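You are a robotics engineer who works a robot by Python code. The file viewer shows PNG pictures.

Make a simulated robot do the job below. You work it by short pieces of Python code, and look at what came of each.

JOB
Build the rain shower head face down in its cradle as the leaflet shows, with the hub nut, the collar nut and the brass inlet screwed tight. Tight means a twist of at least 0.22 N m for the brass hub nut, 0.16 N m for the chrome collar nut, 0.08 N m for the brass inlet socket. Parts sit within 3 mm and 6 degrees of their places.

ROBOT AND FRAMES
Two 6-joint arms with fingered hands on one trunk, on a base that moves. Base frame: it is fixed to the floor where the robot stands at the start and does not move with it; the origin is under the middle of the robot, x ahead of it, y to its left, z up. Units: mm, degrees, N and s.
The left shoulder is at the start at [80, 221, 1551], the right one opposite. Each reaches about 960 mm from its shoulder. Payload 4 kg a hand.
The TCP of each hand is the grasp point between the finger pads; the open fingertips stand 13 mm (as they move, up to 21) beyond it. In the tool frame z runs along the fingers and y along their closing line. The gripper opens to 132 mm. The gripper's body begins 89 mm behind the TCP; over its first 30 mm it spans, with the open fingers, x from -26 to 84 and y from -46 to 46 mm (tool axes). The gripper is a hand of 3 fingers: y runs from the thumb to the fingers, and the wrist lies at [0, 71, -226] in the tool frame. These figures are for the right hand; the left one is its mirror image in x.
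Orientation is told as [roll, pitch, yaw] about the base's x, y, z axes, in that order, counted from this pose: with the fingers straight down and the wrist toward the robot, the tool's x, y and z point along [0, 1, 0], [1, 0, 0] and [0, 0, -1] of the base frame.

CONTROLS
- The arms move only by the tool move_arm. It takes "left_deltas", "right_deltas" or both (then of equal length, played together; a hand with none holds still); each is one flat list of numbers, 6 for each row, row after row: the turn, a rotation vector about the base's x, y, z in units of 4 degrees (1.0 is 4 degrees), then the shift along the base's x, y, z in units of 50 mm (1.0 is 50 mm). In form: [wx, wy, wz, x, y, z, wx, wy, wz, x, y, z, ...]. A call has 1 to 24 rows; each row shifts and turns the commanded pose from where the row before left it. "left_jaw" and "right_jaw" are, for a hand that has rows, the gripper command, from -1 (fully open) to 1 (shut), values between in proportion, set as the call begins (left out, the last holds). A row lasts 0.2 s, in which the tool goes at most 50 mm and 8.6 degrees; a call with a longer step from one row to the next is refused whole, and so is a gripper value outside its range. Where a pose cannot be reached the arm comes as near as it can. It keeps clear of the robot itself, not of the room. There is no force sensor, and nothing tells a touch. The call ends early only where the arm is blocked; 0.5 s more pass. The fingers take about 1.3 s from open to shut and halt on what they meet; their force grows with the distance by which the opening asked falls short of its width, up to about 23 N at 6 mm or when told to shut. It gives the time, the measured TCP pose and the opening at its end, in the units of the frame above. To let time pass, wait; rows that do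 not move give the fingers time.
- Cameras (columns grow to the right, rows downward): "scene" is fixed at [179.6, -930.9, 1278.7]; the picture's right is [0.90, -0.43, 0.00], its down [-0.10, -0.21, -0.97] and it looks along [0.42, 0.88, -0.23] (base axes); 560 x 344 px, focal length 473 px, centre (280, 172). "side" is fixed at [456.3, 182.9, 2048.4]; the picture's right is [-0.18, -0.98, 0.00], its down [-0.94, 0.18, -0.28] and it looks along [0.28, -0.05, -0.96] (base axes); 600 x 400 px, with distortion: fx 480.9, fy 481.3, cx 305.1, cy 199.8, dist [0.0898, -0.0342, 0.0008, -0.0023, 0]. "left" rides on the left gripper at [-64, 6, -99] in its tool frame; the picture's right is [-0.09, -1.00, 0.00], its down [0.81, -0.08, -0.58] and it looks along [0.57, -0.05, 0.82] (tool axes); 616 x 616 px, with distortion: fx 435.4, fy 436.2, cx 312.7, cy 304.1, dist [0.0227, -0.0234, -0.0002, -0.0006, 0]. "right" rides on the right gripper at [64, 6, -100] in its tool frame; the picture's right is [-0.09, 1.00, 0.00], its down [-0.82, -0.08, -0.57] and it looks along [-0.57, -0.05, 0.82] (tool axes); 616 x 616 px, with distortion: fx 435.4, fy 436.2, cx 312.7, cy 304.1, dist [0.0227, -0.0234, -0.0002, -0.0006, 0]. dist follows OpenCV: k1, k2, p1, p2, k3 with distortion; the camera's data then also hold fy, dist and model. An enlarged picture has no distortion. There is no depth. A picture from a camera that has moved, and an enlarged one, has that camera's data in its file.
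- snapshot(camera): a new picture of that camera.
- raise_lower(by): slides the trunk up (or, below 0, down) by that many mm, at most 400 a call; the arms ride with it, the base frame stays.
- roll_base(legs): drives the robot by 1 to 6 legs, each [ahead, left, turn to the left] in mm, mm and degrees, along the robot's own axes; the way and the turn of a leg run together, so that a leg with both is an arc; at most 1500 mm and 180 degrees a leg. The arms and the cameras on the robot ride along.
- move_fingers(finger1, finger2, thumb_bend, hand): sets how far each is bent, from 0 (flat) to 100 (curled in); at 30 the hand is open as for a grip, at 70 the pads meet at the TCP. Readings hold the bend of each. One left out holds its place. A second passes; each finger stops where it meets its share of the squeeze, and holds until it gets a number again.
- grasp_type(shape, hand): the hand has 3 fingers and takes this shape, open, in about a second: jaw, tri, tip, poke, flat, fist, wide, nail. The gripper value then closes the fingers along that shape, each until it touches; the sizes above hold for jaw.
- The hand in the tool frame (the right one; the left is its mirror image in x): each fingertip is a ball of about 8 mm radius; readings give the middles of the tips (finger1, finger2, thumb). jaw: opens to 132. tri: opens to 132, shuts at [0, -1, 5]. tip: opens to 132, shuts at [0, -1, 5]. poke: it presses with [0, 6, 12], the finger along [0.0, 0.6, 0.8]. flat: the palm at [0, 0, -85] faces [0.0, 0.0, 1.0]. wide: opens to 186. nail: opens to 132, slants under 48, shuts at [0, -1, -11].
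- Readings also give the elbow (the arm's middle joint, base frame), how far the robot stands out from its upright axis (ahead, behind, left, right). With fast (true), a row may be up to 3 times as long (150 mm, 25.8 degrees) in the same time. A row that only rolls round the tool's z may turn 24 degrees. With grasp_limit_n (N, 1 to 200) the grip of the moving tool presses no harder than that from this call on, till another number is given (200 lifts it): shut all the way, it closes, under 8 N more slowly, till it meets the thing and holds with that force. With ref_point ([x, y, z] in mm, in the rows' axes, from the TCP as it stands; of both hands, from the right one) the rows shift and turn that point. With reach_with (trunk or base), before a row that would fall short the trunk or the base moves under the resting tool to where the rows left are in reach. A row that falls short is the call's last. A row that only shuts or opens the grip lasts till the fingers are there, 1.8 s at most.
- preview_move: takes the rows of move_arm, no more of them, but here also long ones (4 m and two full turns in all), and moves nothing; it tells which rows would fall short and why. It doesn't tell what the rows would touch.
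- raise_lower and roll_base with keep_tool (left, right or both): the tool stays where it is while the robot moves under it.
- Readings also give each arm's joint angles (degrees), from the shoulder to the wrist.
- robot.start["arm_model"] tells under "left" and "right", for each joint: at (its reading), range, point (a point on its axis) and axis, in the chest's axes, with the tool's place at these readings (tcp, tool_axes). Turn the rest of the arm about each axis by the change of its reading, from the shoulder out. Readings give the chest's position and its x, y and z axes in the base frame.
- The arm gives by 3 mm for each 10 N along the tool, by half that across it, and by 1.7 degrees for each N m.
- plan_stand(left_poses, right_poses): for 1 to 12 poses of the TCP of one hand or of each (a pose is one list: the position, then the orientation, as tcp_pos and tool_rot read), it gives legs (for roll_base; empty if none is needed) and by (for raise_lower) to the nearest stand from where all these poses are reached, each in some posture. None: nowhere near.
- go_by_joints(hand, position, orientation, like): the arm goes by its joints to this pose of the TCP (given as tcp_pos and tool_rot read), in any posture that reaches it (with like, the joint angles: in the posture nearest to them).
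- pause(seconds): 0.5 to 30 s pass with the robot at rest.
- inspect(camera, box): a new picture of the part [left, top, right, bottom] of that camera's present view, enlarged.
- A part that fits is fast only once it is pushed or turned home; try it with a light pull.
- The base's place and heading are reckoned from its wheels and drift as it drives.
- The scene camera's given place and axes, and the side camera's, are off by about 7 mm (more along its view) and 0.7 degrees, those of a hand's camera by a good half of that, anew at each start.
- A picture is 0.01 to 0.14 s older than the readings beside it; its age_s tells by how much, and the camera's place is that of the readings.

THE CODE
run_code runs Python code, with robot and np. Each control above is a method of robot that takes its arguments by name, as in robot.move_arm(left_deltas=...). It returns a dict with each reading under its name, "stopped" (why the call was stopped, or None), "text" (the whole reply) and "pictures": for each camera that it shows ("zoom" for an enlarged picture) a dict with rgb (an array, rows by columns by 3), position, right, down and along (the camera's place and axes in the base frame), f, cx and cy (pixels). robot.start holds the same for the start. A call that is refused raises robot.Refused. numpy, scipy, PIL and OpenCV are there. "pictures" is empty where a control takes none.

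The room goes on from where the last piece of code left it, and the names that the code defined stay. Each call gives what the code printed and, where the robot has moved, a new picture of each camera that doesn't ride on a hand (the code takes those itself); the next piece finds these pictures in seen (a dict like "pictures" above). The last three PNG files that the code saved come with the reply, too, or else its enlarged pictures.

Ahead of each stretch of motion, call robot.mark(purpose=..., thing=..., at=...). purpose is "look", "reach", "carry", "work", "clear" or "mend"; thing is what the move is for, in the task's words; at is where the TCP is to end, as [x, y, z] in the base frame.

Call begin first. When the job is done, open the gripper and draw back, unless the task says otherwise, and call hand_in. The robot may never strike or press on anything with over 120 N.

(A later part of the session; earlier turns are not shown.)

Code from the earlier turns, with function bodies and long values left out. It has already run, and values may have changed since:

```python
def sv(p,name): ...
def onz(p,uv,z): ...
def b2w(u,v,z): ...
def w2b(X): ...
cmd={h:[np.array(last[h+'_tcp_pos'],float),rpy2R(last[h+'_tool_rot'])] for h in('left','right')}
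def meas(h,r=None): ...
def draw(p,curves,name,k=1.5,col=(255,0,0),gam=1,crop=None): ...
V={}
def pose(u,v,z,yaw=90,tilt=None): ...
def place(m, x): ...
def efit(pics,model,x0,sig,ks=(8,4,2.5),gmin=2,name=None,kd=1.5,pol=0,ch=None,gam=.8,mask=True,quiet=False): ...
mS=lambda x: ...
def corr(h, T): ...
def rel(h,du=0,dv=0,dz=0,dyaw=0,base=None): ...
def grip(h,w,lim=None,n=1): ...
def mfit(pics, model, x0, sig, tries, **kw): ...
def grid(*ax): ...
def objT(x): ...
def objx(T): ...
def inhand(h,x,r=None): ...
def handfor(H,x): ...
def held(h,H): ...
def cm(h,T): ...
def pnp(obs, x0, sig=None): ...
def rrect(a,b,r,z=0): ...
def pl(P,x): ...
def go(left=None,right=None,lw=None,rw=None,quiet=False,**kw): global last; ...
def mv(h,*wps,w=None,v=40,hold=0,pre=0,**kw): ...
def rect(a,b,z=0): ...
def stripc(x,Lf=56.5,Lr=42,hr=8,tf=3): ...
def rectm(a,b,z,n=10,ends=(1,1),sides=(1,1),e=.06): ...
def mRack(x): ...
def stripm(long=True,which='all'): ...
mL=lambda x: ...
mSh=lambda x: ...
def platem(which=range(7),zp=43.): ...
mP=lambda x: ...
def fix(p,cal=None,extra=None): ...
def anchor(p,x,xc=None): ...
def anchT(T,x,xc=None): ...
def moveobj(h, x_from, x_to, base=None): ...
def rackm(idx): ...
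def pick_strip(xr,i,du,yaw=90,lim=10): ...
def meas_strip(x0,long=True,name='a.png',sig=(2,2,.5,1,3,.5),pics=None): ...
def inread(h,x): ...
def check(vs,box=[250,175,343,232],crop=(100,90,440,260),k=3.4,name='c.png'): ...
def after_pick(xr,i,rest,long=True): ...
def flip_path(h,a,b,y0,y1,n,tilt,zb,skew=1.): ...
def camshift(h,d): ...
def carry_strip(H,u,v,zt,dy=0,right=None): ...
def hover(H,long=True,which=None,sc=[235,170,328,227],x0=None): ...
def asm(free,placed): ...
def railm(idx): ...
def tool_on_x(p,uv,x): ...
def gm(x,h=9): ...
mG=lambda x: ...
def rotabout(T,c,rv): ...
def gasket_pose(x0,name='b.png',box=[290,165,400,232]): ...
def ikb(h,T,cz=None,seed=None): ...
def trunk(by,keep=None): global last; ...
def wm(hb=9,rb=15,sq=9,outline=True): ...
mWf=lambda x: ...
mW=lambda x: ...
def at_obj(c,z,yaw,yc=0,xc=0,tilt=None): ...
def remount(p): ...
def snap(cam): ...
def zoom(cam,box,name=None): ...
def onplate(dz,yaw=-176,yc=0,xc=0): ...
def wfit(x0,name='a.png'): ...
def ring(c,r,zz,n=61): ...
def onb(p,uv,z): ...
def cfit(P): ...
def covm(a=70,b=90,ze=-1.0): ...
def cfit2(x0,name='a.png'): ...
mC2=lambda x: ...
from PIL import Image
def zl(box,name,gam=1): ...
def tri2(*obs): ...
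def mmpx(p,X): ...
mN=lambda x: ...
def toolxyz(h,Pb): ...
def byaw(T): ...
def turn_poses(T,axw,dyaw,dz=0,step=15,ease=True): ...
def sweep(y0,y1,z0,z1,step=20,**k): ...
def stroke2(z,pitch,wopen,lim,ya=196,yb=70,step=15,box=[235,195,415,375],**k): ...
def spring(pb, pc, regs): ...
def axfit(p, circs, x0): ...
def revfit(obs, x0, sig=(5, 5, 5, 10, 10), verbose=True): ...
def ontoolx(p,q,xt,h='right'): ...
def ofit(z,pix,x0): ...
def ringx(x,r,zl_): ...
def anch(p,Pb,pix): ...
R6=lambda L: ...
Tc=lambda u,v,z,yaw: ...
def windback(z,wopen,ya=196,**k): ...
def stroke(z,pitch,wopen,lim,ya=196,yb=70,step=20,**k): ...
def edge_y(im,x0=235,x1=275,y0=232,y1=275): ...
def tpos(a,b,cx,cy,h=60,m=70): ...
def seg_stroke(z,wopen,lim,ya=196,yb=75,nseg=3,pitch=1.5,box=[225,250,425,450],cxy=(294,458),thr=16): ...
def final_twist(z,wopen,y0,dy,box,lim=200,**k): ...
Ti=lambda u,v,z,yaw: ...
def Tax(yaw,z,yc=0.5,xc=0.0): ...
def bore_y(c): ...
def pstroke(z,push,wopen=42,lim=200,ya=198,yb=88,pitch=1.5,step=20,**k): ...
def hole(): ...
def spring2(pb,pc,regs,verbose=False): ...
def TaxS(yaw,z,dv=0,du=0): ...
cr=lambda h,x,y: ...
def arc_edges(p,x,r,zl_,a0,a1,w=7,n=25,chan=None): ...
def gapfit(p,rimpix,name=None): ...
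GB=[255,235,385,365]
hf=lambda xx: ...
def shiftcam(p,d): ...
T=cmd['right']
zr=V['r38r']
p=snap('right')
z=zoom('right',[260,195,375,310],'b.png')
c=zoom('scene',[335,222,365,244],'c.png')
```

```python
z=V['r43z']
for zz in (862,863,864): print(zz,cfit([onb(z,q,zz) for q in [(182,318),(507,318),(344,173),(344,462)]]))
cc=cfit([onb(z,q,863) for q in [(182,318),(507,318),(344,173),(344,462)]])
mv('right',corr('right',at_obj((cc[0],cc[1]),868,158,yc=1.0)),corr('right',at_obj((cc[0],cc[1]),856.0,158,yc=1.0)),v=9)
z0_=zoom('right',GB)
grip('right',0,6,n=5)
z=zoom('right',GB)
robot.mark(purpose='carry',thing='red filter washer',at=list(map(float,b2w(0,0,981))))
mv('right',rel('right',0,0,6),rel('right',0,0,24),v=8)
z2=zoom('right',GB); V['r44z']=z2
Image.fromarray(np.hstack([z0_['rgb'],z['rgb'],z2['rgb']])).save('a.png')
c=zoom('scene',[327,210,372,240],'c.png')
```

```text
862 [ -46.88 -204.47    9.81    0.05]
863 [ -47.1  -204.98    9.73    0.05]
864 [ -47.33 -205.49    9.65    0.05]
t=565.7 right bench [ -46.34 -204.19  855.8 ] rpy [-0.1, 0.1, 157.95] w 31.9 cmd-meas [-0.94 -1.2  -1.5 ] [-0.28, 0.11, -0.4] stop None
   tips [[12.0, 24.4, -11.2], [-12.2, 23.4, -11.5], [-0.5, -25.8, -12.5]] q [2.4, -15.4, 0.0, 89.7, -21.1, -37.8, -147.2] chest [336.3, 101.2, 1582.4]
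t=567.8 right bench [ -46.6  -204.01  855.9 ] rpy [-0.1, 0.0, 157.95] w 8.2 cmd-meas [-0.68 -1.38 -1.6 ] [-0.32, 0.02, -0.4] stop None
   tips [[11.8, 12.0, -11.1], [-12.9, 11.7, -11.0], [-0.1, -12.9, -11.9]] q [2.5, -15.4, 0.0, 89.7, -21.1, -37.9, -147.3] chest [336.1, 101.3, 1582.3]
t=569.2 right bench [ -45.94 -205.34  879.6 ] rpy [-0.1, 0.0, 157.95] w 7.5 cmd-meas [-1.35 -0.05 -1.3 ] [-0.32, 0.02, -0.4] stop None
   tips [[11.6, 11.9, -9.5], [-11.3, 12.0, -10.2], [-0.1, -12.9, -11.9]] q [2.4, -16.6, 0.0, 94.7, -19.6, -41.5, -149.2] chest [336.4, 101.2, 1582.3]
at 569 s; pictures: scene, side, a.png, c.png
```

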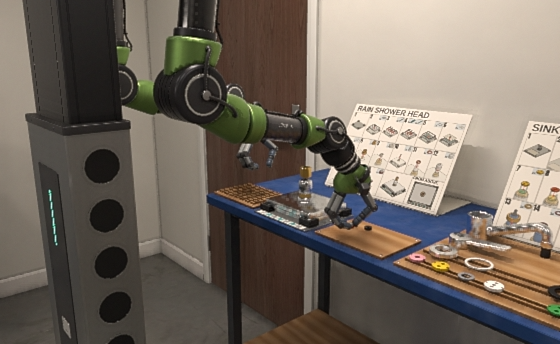

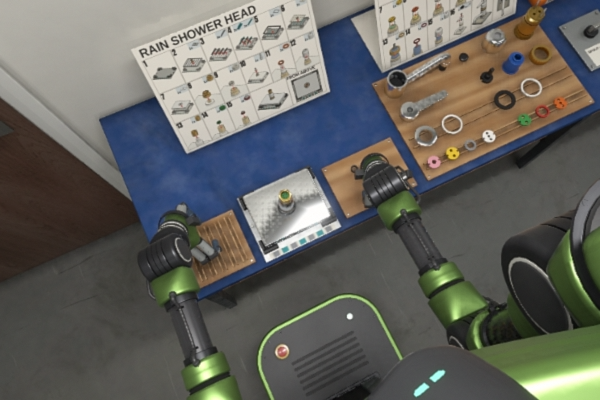

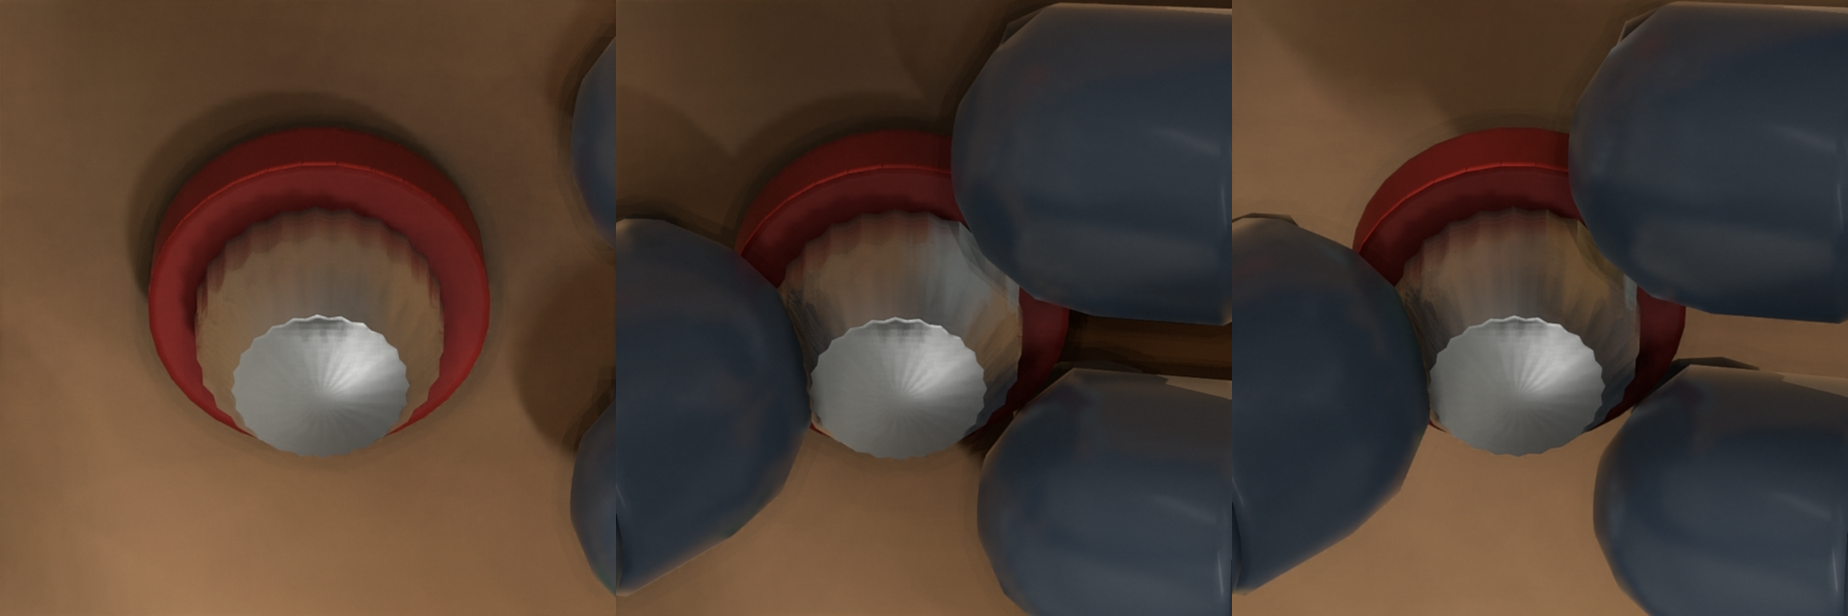

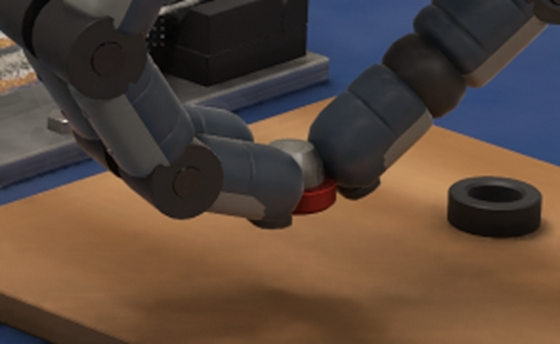

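```python
z=V['r44z']; zt=meas('right')[0][2]+7.3
cc=cfit([onb(z,q,zt) for q in [(284,163),(452,312),(135,240),(390,418)]]); tl=toolxyz('right',(cc[0],cc[1],zt)); print(cc,tl)
Tr=lambda u,v,z_,yaw: at_obj((u,v),z_,yaw,yc=tl[1],xc=tl[0])
mv('right',cm('right',Tr(-44,-195,925,161)),cm('right',Tr(-27,-110,984,170)),cm('right',Tr(-3,-18,994,178)),cm('right',Tr(0,0,984.5,180)),v=36)
z=zoom('right',[245,200,395,350],'a.png'); V['r45z']=z
c=zoom('scene',[294,156,318,176],'c.png'); V['sc27']=c
z2=zl([160,500,263,603],'b.png'); V['l48z']=z2
```

```text
[ -45.5  -206.19    9.55    0.16] [ 0.61 -0.72 -7.3 ]
t=571.5 right bench [ -0.02   0.82 985.7 ] rpy [0.0, 0.0, -179.65] w 6.6 cmd-meas [-0.68 -1.61 -1.4 ] [0.0, 0.0, -0.35] stop None
   tips [[11.9, 11.5, -10.5], [-11.5, 11.3, -11.0], [0.2, -12.3, -11.4]] q [-29.3, -6.1, 0.0, 103.4, -21.0, -62.6, -146.6] chest [336.5, 101.7, 1582.3]
at 571 s; pictures: scene, side, a.png, c.png, b.png
```

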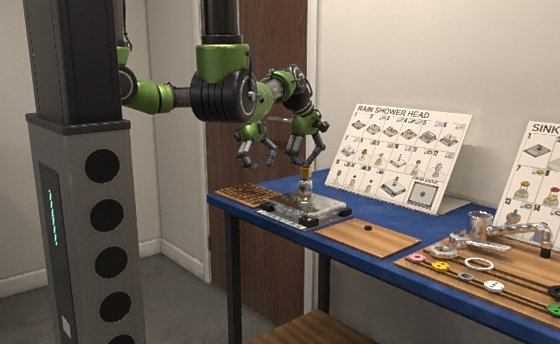

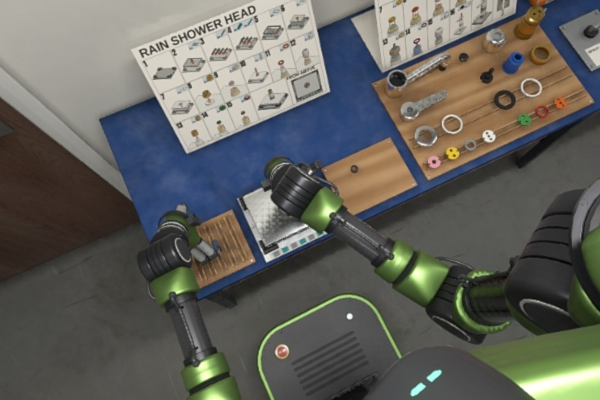

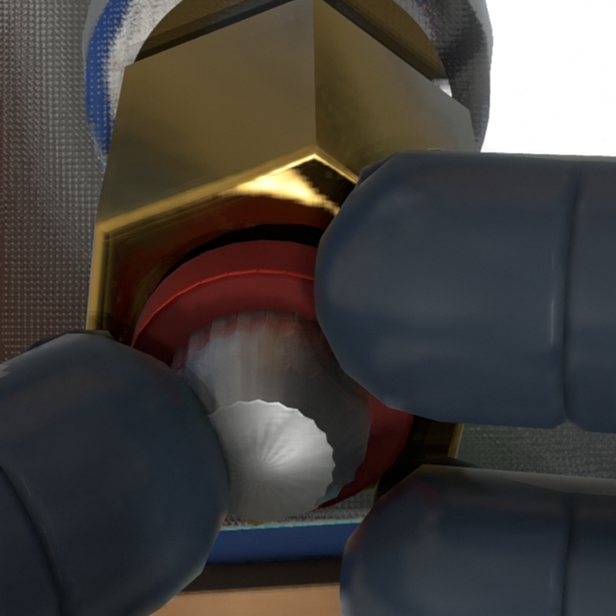

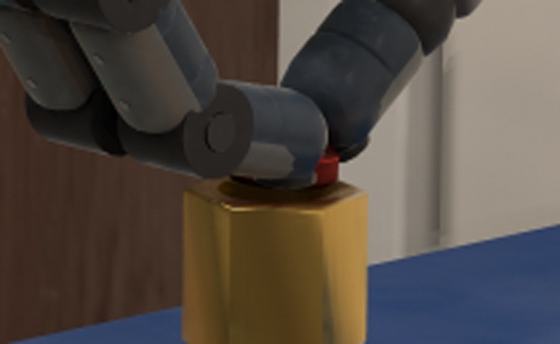

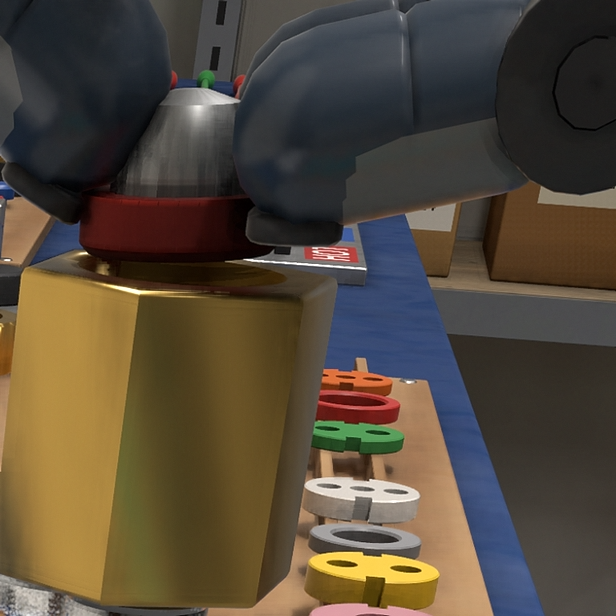

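```python
mv('right',rel('right',-0.2,-0.1,-3.9),v=2)
z=zoom('right',[245,200,395,350],'a.png')
c=zoom('scene',[294,156,318,176],'c.png')
z2=zl([160,500,263,603],'b.png')
```

```text
t=572.3 right bench [  0.09  -0.26 982.  ] rpy [-0.1, 0.0, -179.65] w 6.6 cmd-meas [-0.99 -0.64 -1.6 ] [-0.1, -0.0, -0.35] stop None
   tips [[11.9, 11.5, -10.5], [-11.5, 11.3, -11.0], [0.2, -12.3, -11.4]] q [-29.2, -6.1, 0.0, 102.7, -21.0, -61.9, -146.3] chest [336.4, 101.7, 1582.3]
at 572 s; pictures: scene, side, a.png, c.png, b.png
```

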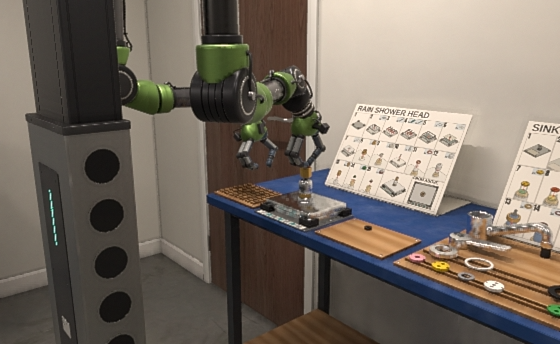

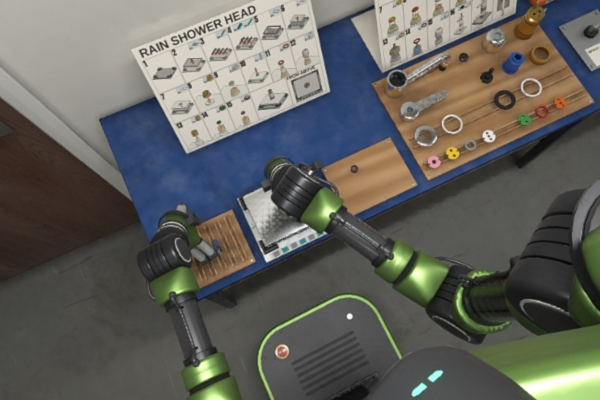

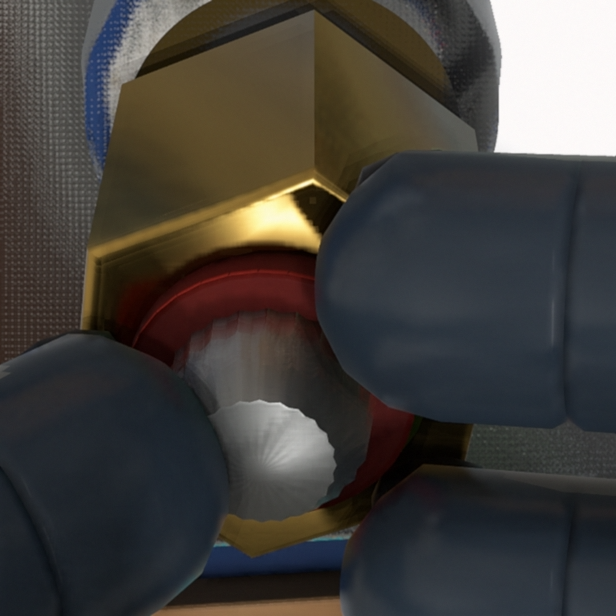

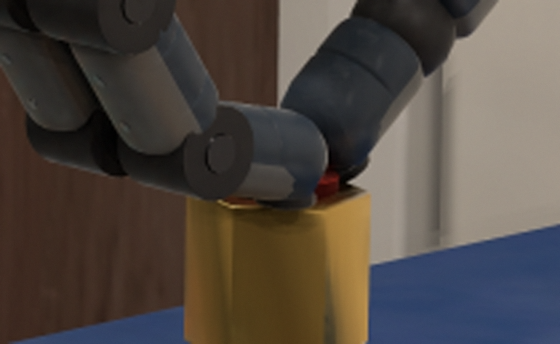

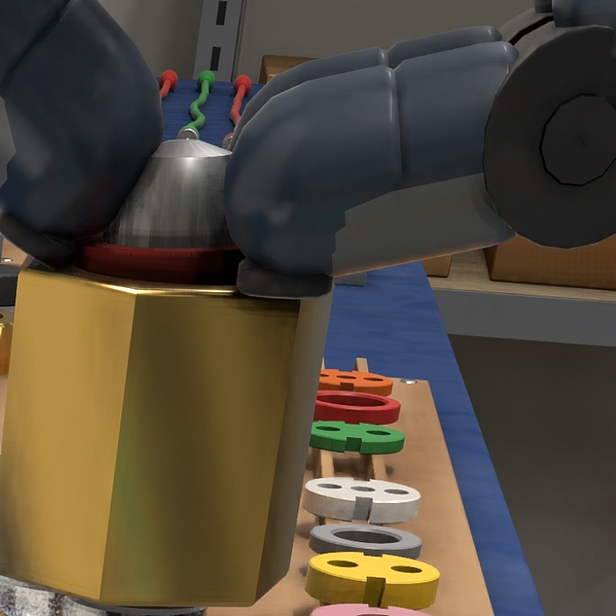

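```python
robot.mark(purpose='clear',thing='red filter washer',at=list(map(float,b2w(0,0,1010))))
T=cmd['right']; go(right=[T,rel('right',0,0,1.5)],rw=40)
z=zoom('right',[245,200,395,350],'a.png'); V['r46z']=z
c=zoom('scene',[290,156,322,188],'c.png')
z2=zl([150,460,290,600],'b.png')
```

```text
t=573.9 right bench [ -0.44  -0.31 982.4 ] rpy [-0.1, 0.0, -179.65] w 40.8 cmd-meas [-0.46 -0.58 -0.5 ] [-0.1, -0.0, -0.35] stop None
   tips [[11.7, 28.3, -10.7], [-12.1, 28.3, -10.3], [-0.3, -30.0, -12.3]] q [-29.2, -6.1, 0.0, 102.8, -21.0, -62.0, -146.3] chest [336.5, 101.7, 1582.3]
at 574 s; pictures: scene, side, a.png, c.png, b.png
```

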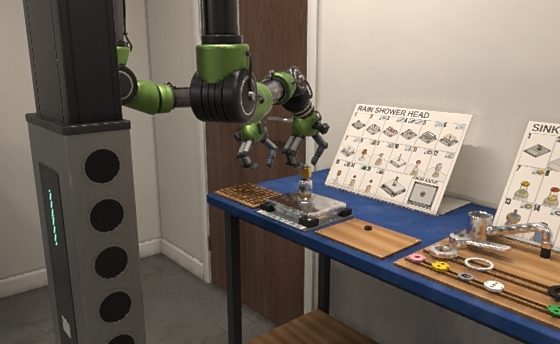

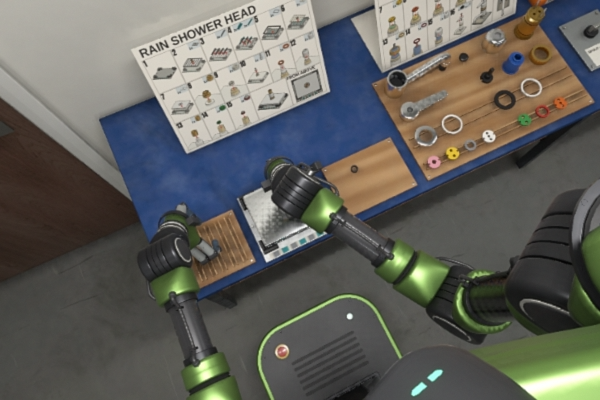

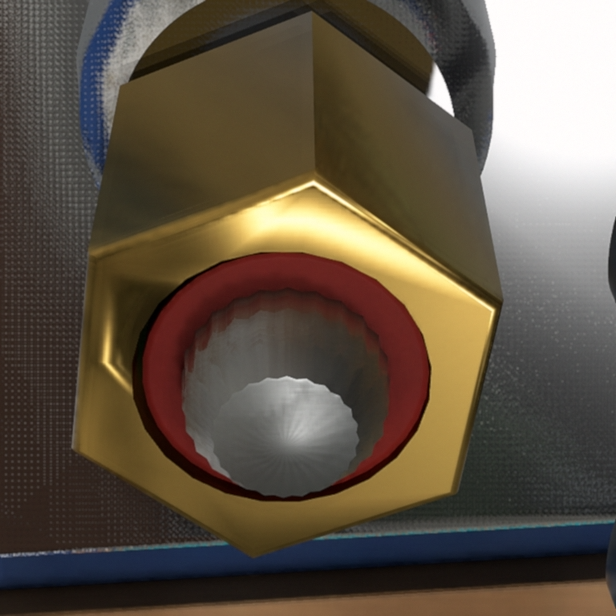

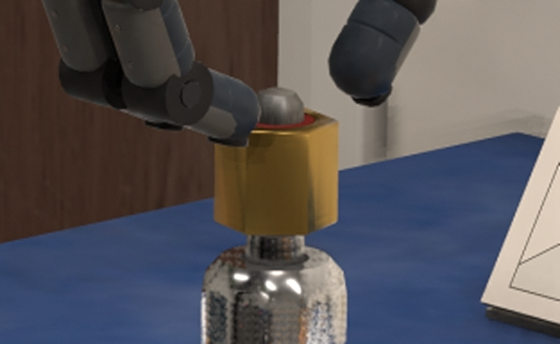

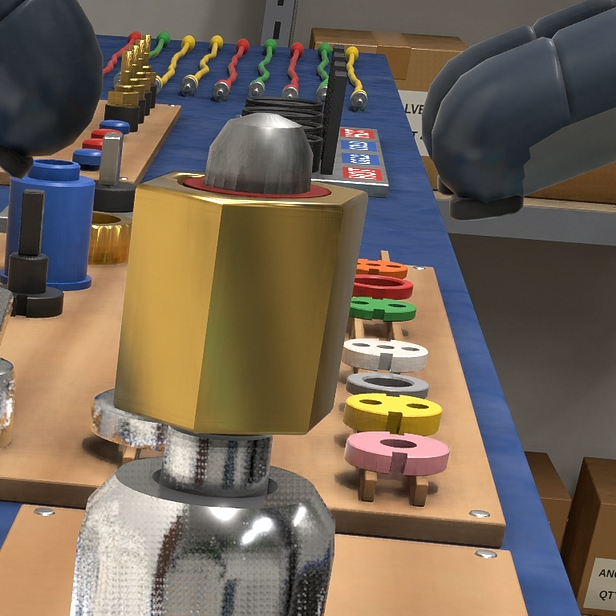

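```python
robot.mark(purpose='clear',thing='finished shower head',at=list(map(float,b2w(-25,-220,1030))))
mv('right',cm('right',pose(-1,-3,1005,180)),cm('right',pose(-10,-80,1028,170)),cm('right',pose(-25,-220,1030,150)),w=100,v=42)
c=zoom('scene',[255,150,355,229],'c.png'); s=zoom('side',[232,160,347,268],'b.png'); V['scF']=c; V['sdF']=s
z1=zl([110,270,400,560],'a.png',0.9); V['lF']=z1
```

```text
t=576.0 right bench [ -24.93 -220.05 1029.7 ] rpy [-0.3, 0.2, 150.35] w 101.1 cmd-meas [-0.05 -1.35  0.1 ] [-0.16, 0.32, -0.35] stop None
   tips [[12.0, 57.4, 5.7], [-12.0, 58.2, 6.3], [0.1, -58.7, 4.2]] q [3.9, -14.9, 0.0, 118.8, -17.8, -67.7, -152.1] chest [336.4, 101.3, 1582.3]
at 576 s; pictures: scene, side, c.png, b.png, a.png
```

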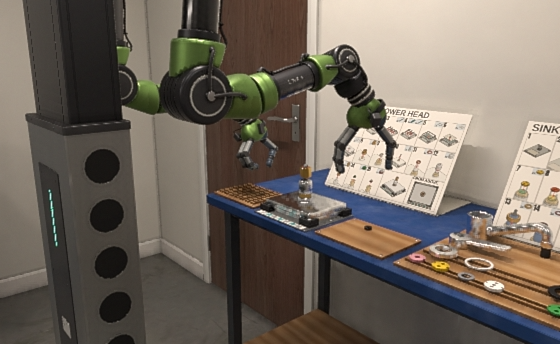

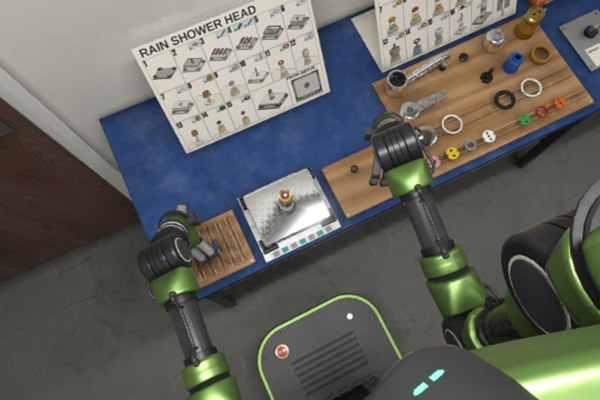

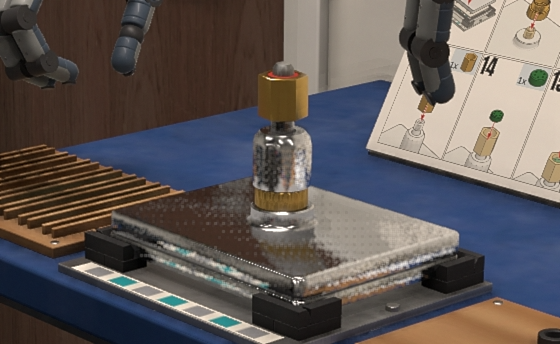

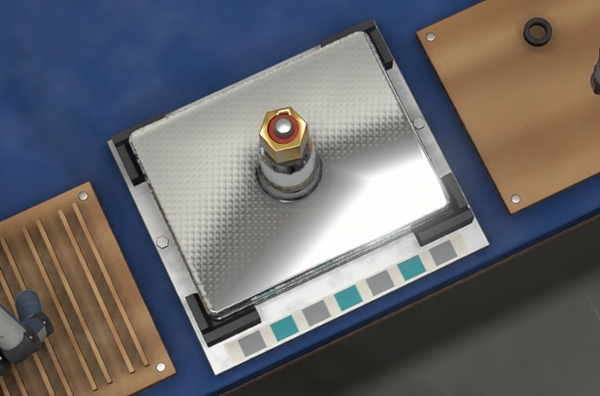

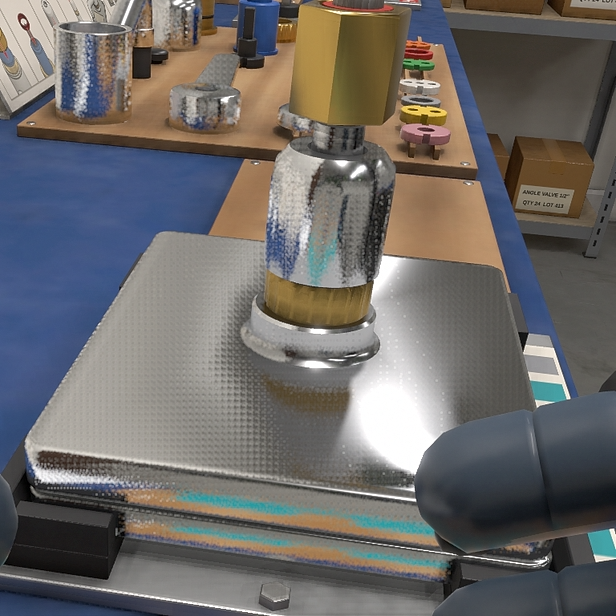

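```python
OL=covm(69.5,89.5,-1); mO=lambda x: place(OL,x)
for nm,pp in (('placed',[V['sd8'],V['sc10']]),('now',[V['sdF'],V['scF']])):
    print(nm); efit(pp,mO,[0,0,890,0,0,0],[2,2,1,2,1,1],ks=(6,4,2.5),name='a.png')
cz=zoom('scene',[290,160,322,206]); sz=zoom('side',[268,185,304,215])
Image.fromarray(np.vstack([np.pad(cz['rgb'],((0,0),(0,40),(0,0))),sz['rgb']])).save('b.png'); V['czF']=cz; V['szF']=sz
s0=robot.start['pictures']['side']['rgb']; s1=snap('side')['rgb']
l=zoom('side',[235,60,335,135])['rgb']
Image.fromarray(np.hstack([s0,s1,np.pad(l,((0,400-l.shape[0]),(0,0),(0,0)))])).save('c.png')
```

```text
placed
fit [-0.45, -1.67, 890.45, 0.17, 0.18, -0.1] n 216 med 0.35 inl 0.91
now
fit [2.2, 0.08, 890.09, -0.23, 0.22, -0.15] n 216 med 0.43 inl 0.77
at 576 s; pictures: a.png, b.png, c.png
```

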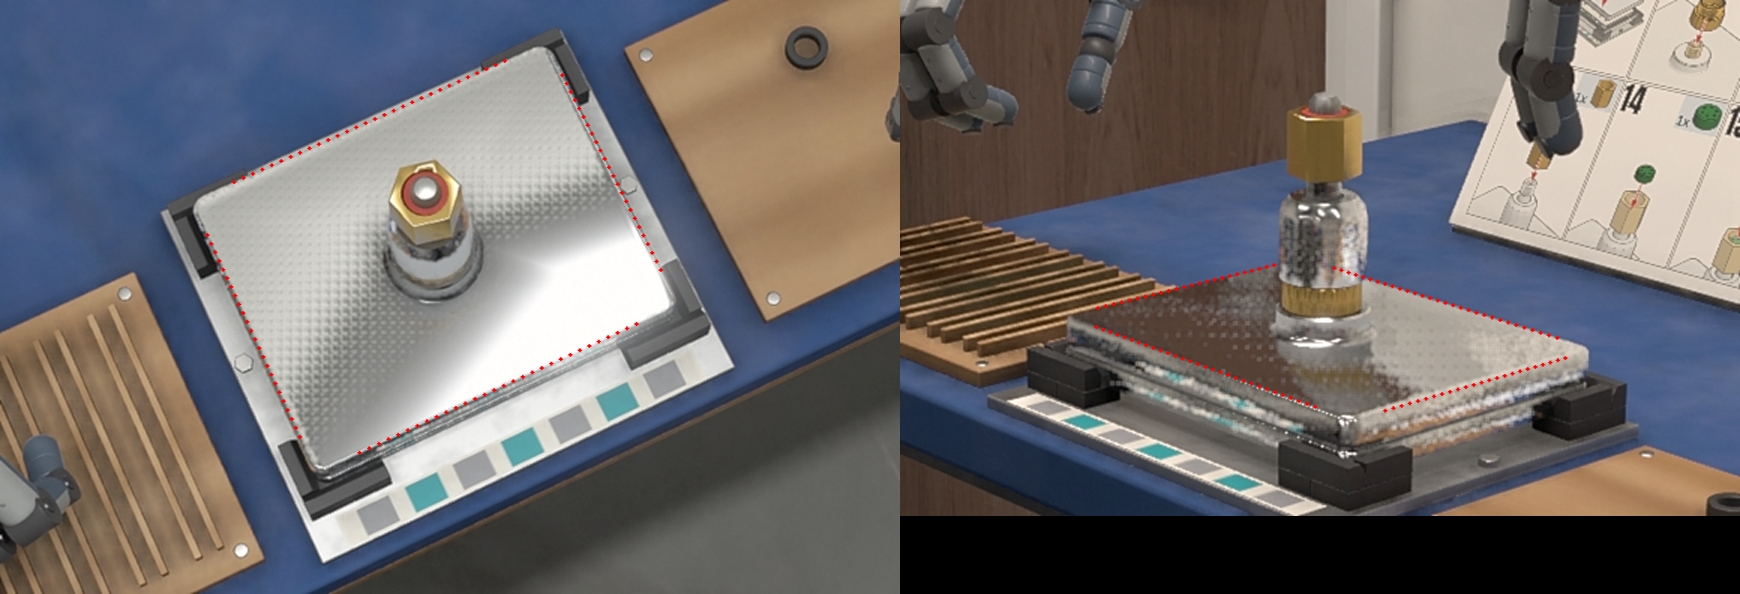

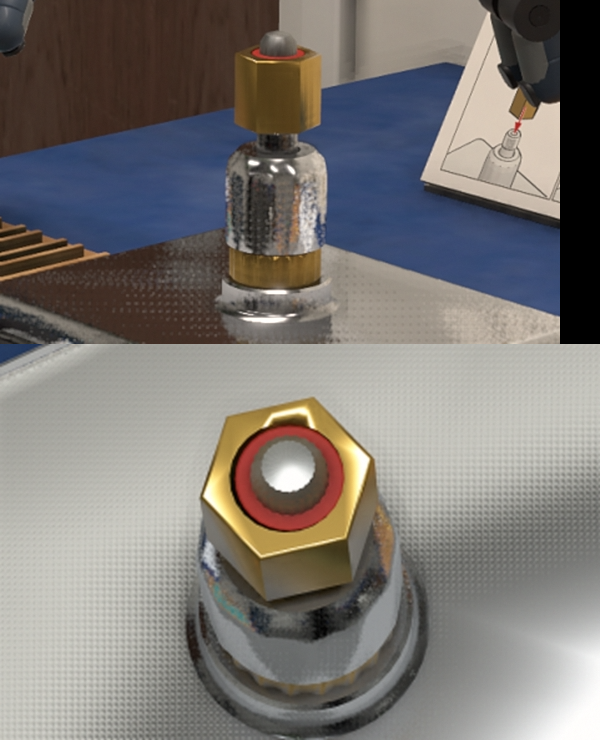

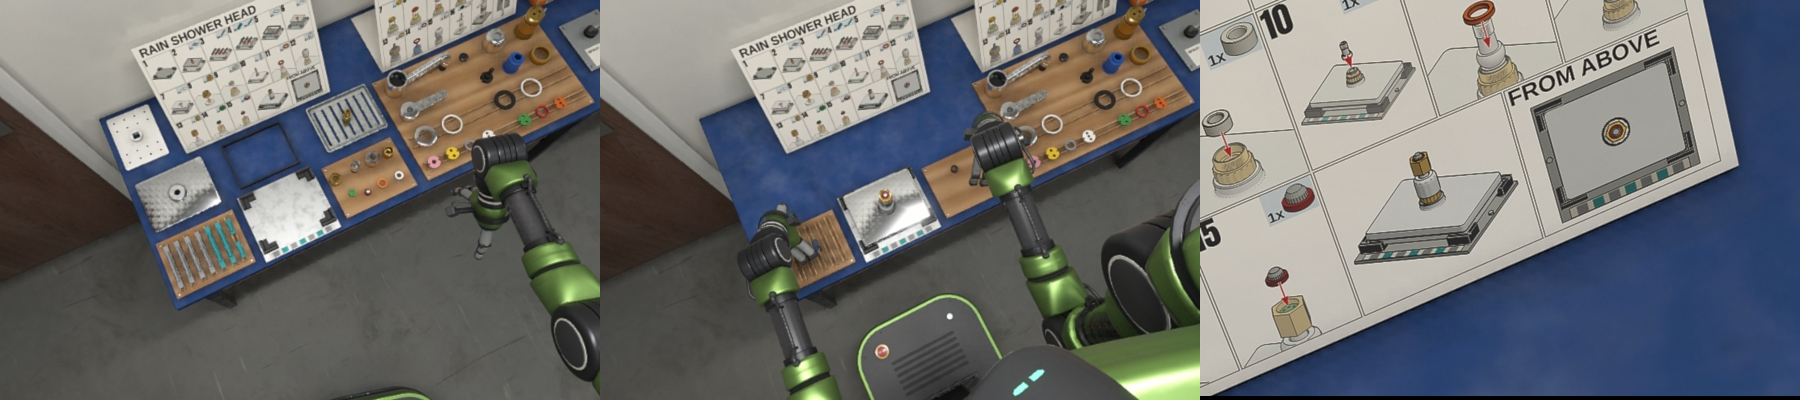

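```python
print('hub top after tightening',tri2((V['sd10'],(276,209)),(V['sc13'],(271,158))))
print('inlet top',tri2((V['szF'],(288,477-344)),(V['czF'],(278,54))))
sz=V['szF']; cz=V['czF']
print('boss fillet',cfit([onb(sz,q,891) for q in [(186,627-344),(427,627-344),(307,738-344)]]))
for nm,X,q in (('collar',935,(277,200)),('knurl',906,(275.5,270)),('boss',895,(276.5,300))):
    pf=fix(cz); o=np.array(w2b(pf['position'])); d=np.array(w2b(onz(pf,q,800)))-o; n=np.array([-d[1],d[0]]); n/=-np.linalg.norm(n); print(nm,'offset along',np.round(n,2),round(float(o[:2]@n),2))
draw(fix(sz),[ring((0,0),23,890.5),ring((0,0),20,899.5),ring((0,0),10.05,983.6)],'a.png',k=1.5)
l=zoom('side',[262,90,292,112],'b.png')
p=snap('right'); sv(p,'c.png')
```

```text
hub top after tightening (array([  0.2,  -0.4, 923.1]), [0.1, 0.1])
inlet top (array([  1. ,   0. , 984.8]), [0.38, 0.38])
boss fillet [ 1.26  0.49 22.81  0.  ]
collar offset along [ 0.73 -0.69] 0.68
knurl offset along [ 0.73 -0.69] 0.45
boss offset along [ 0.73 -0.69] 0.96
at 576 s; pictures: a.png, b.png, c.png
```

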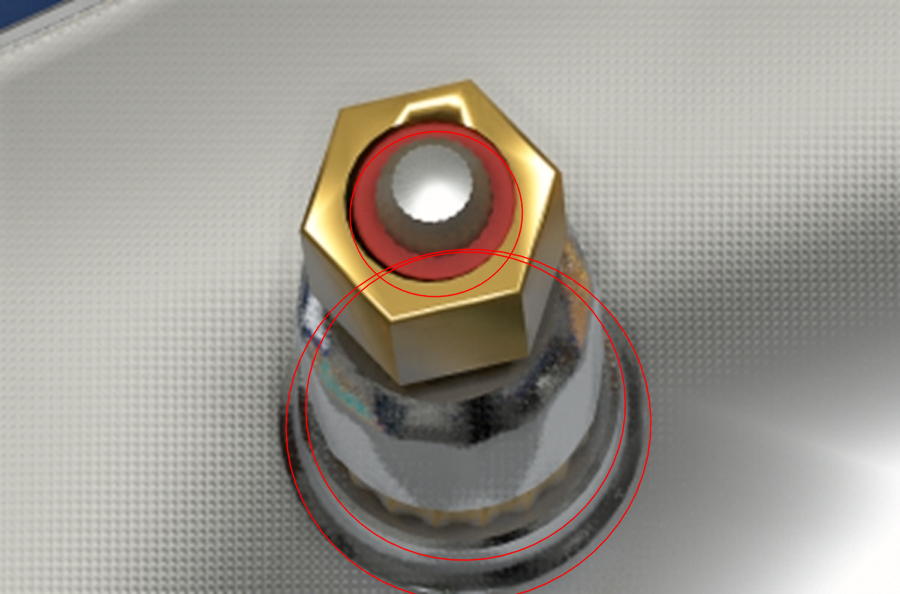

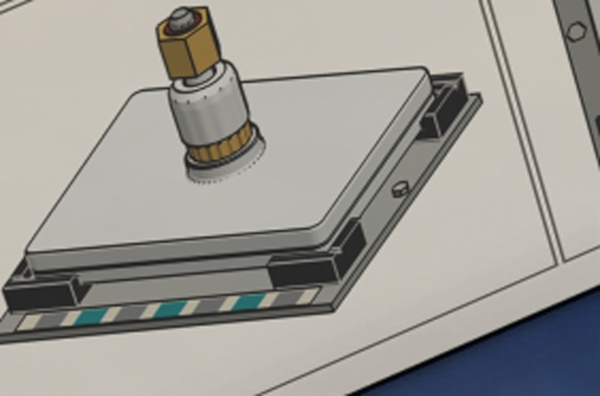

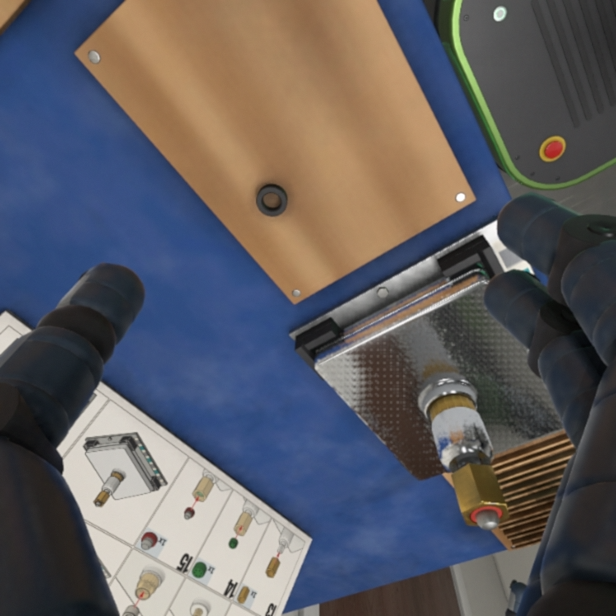

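Request:
hand_in()

```text
Handed in.
```

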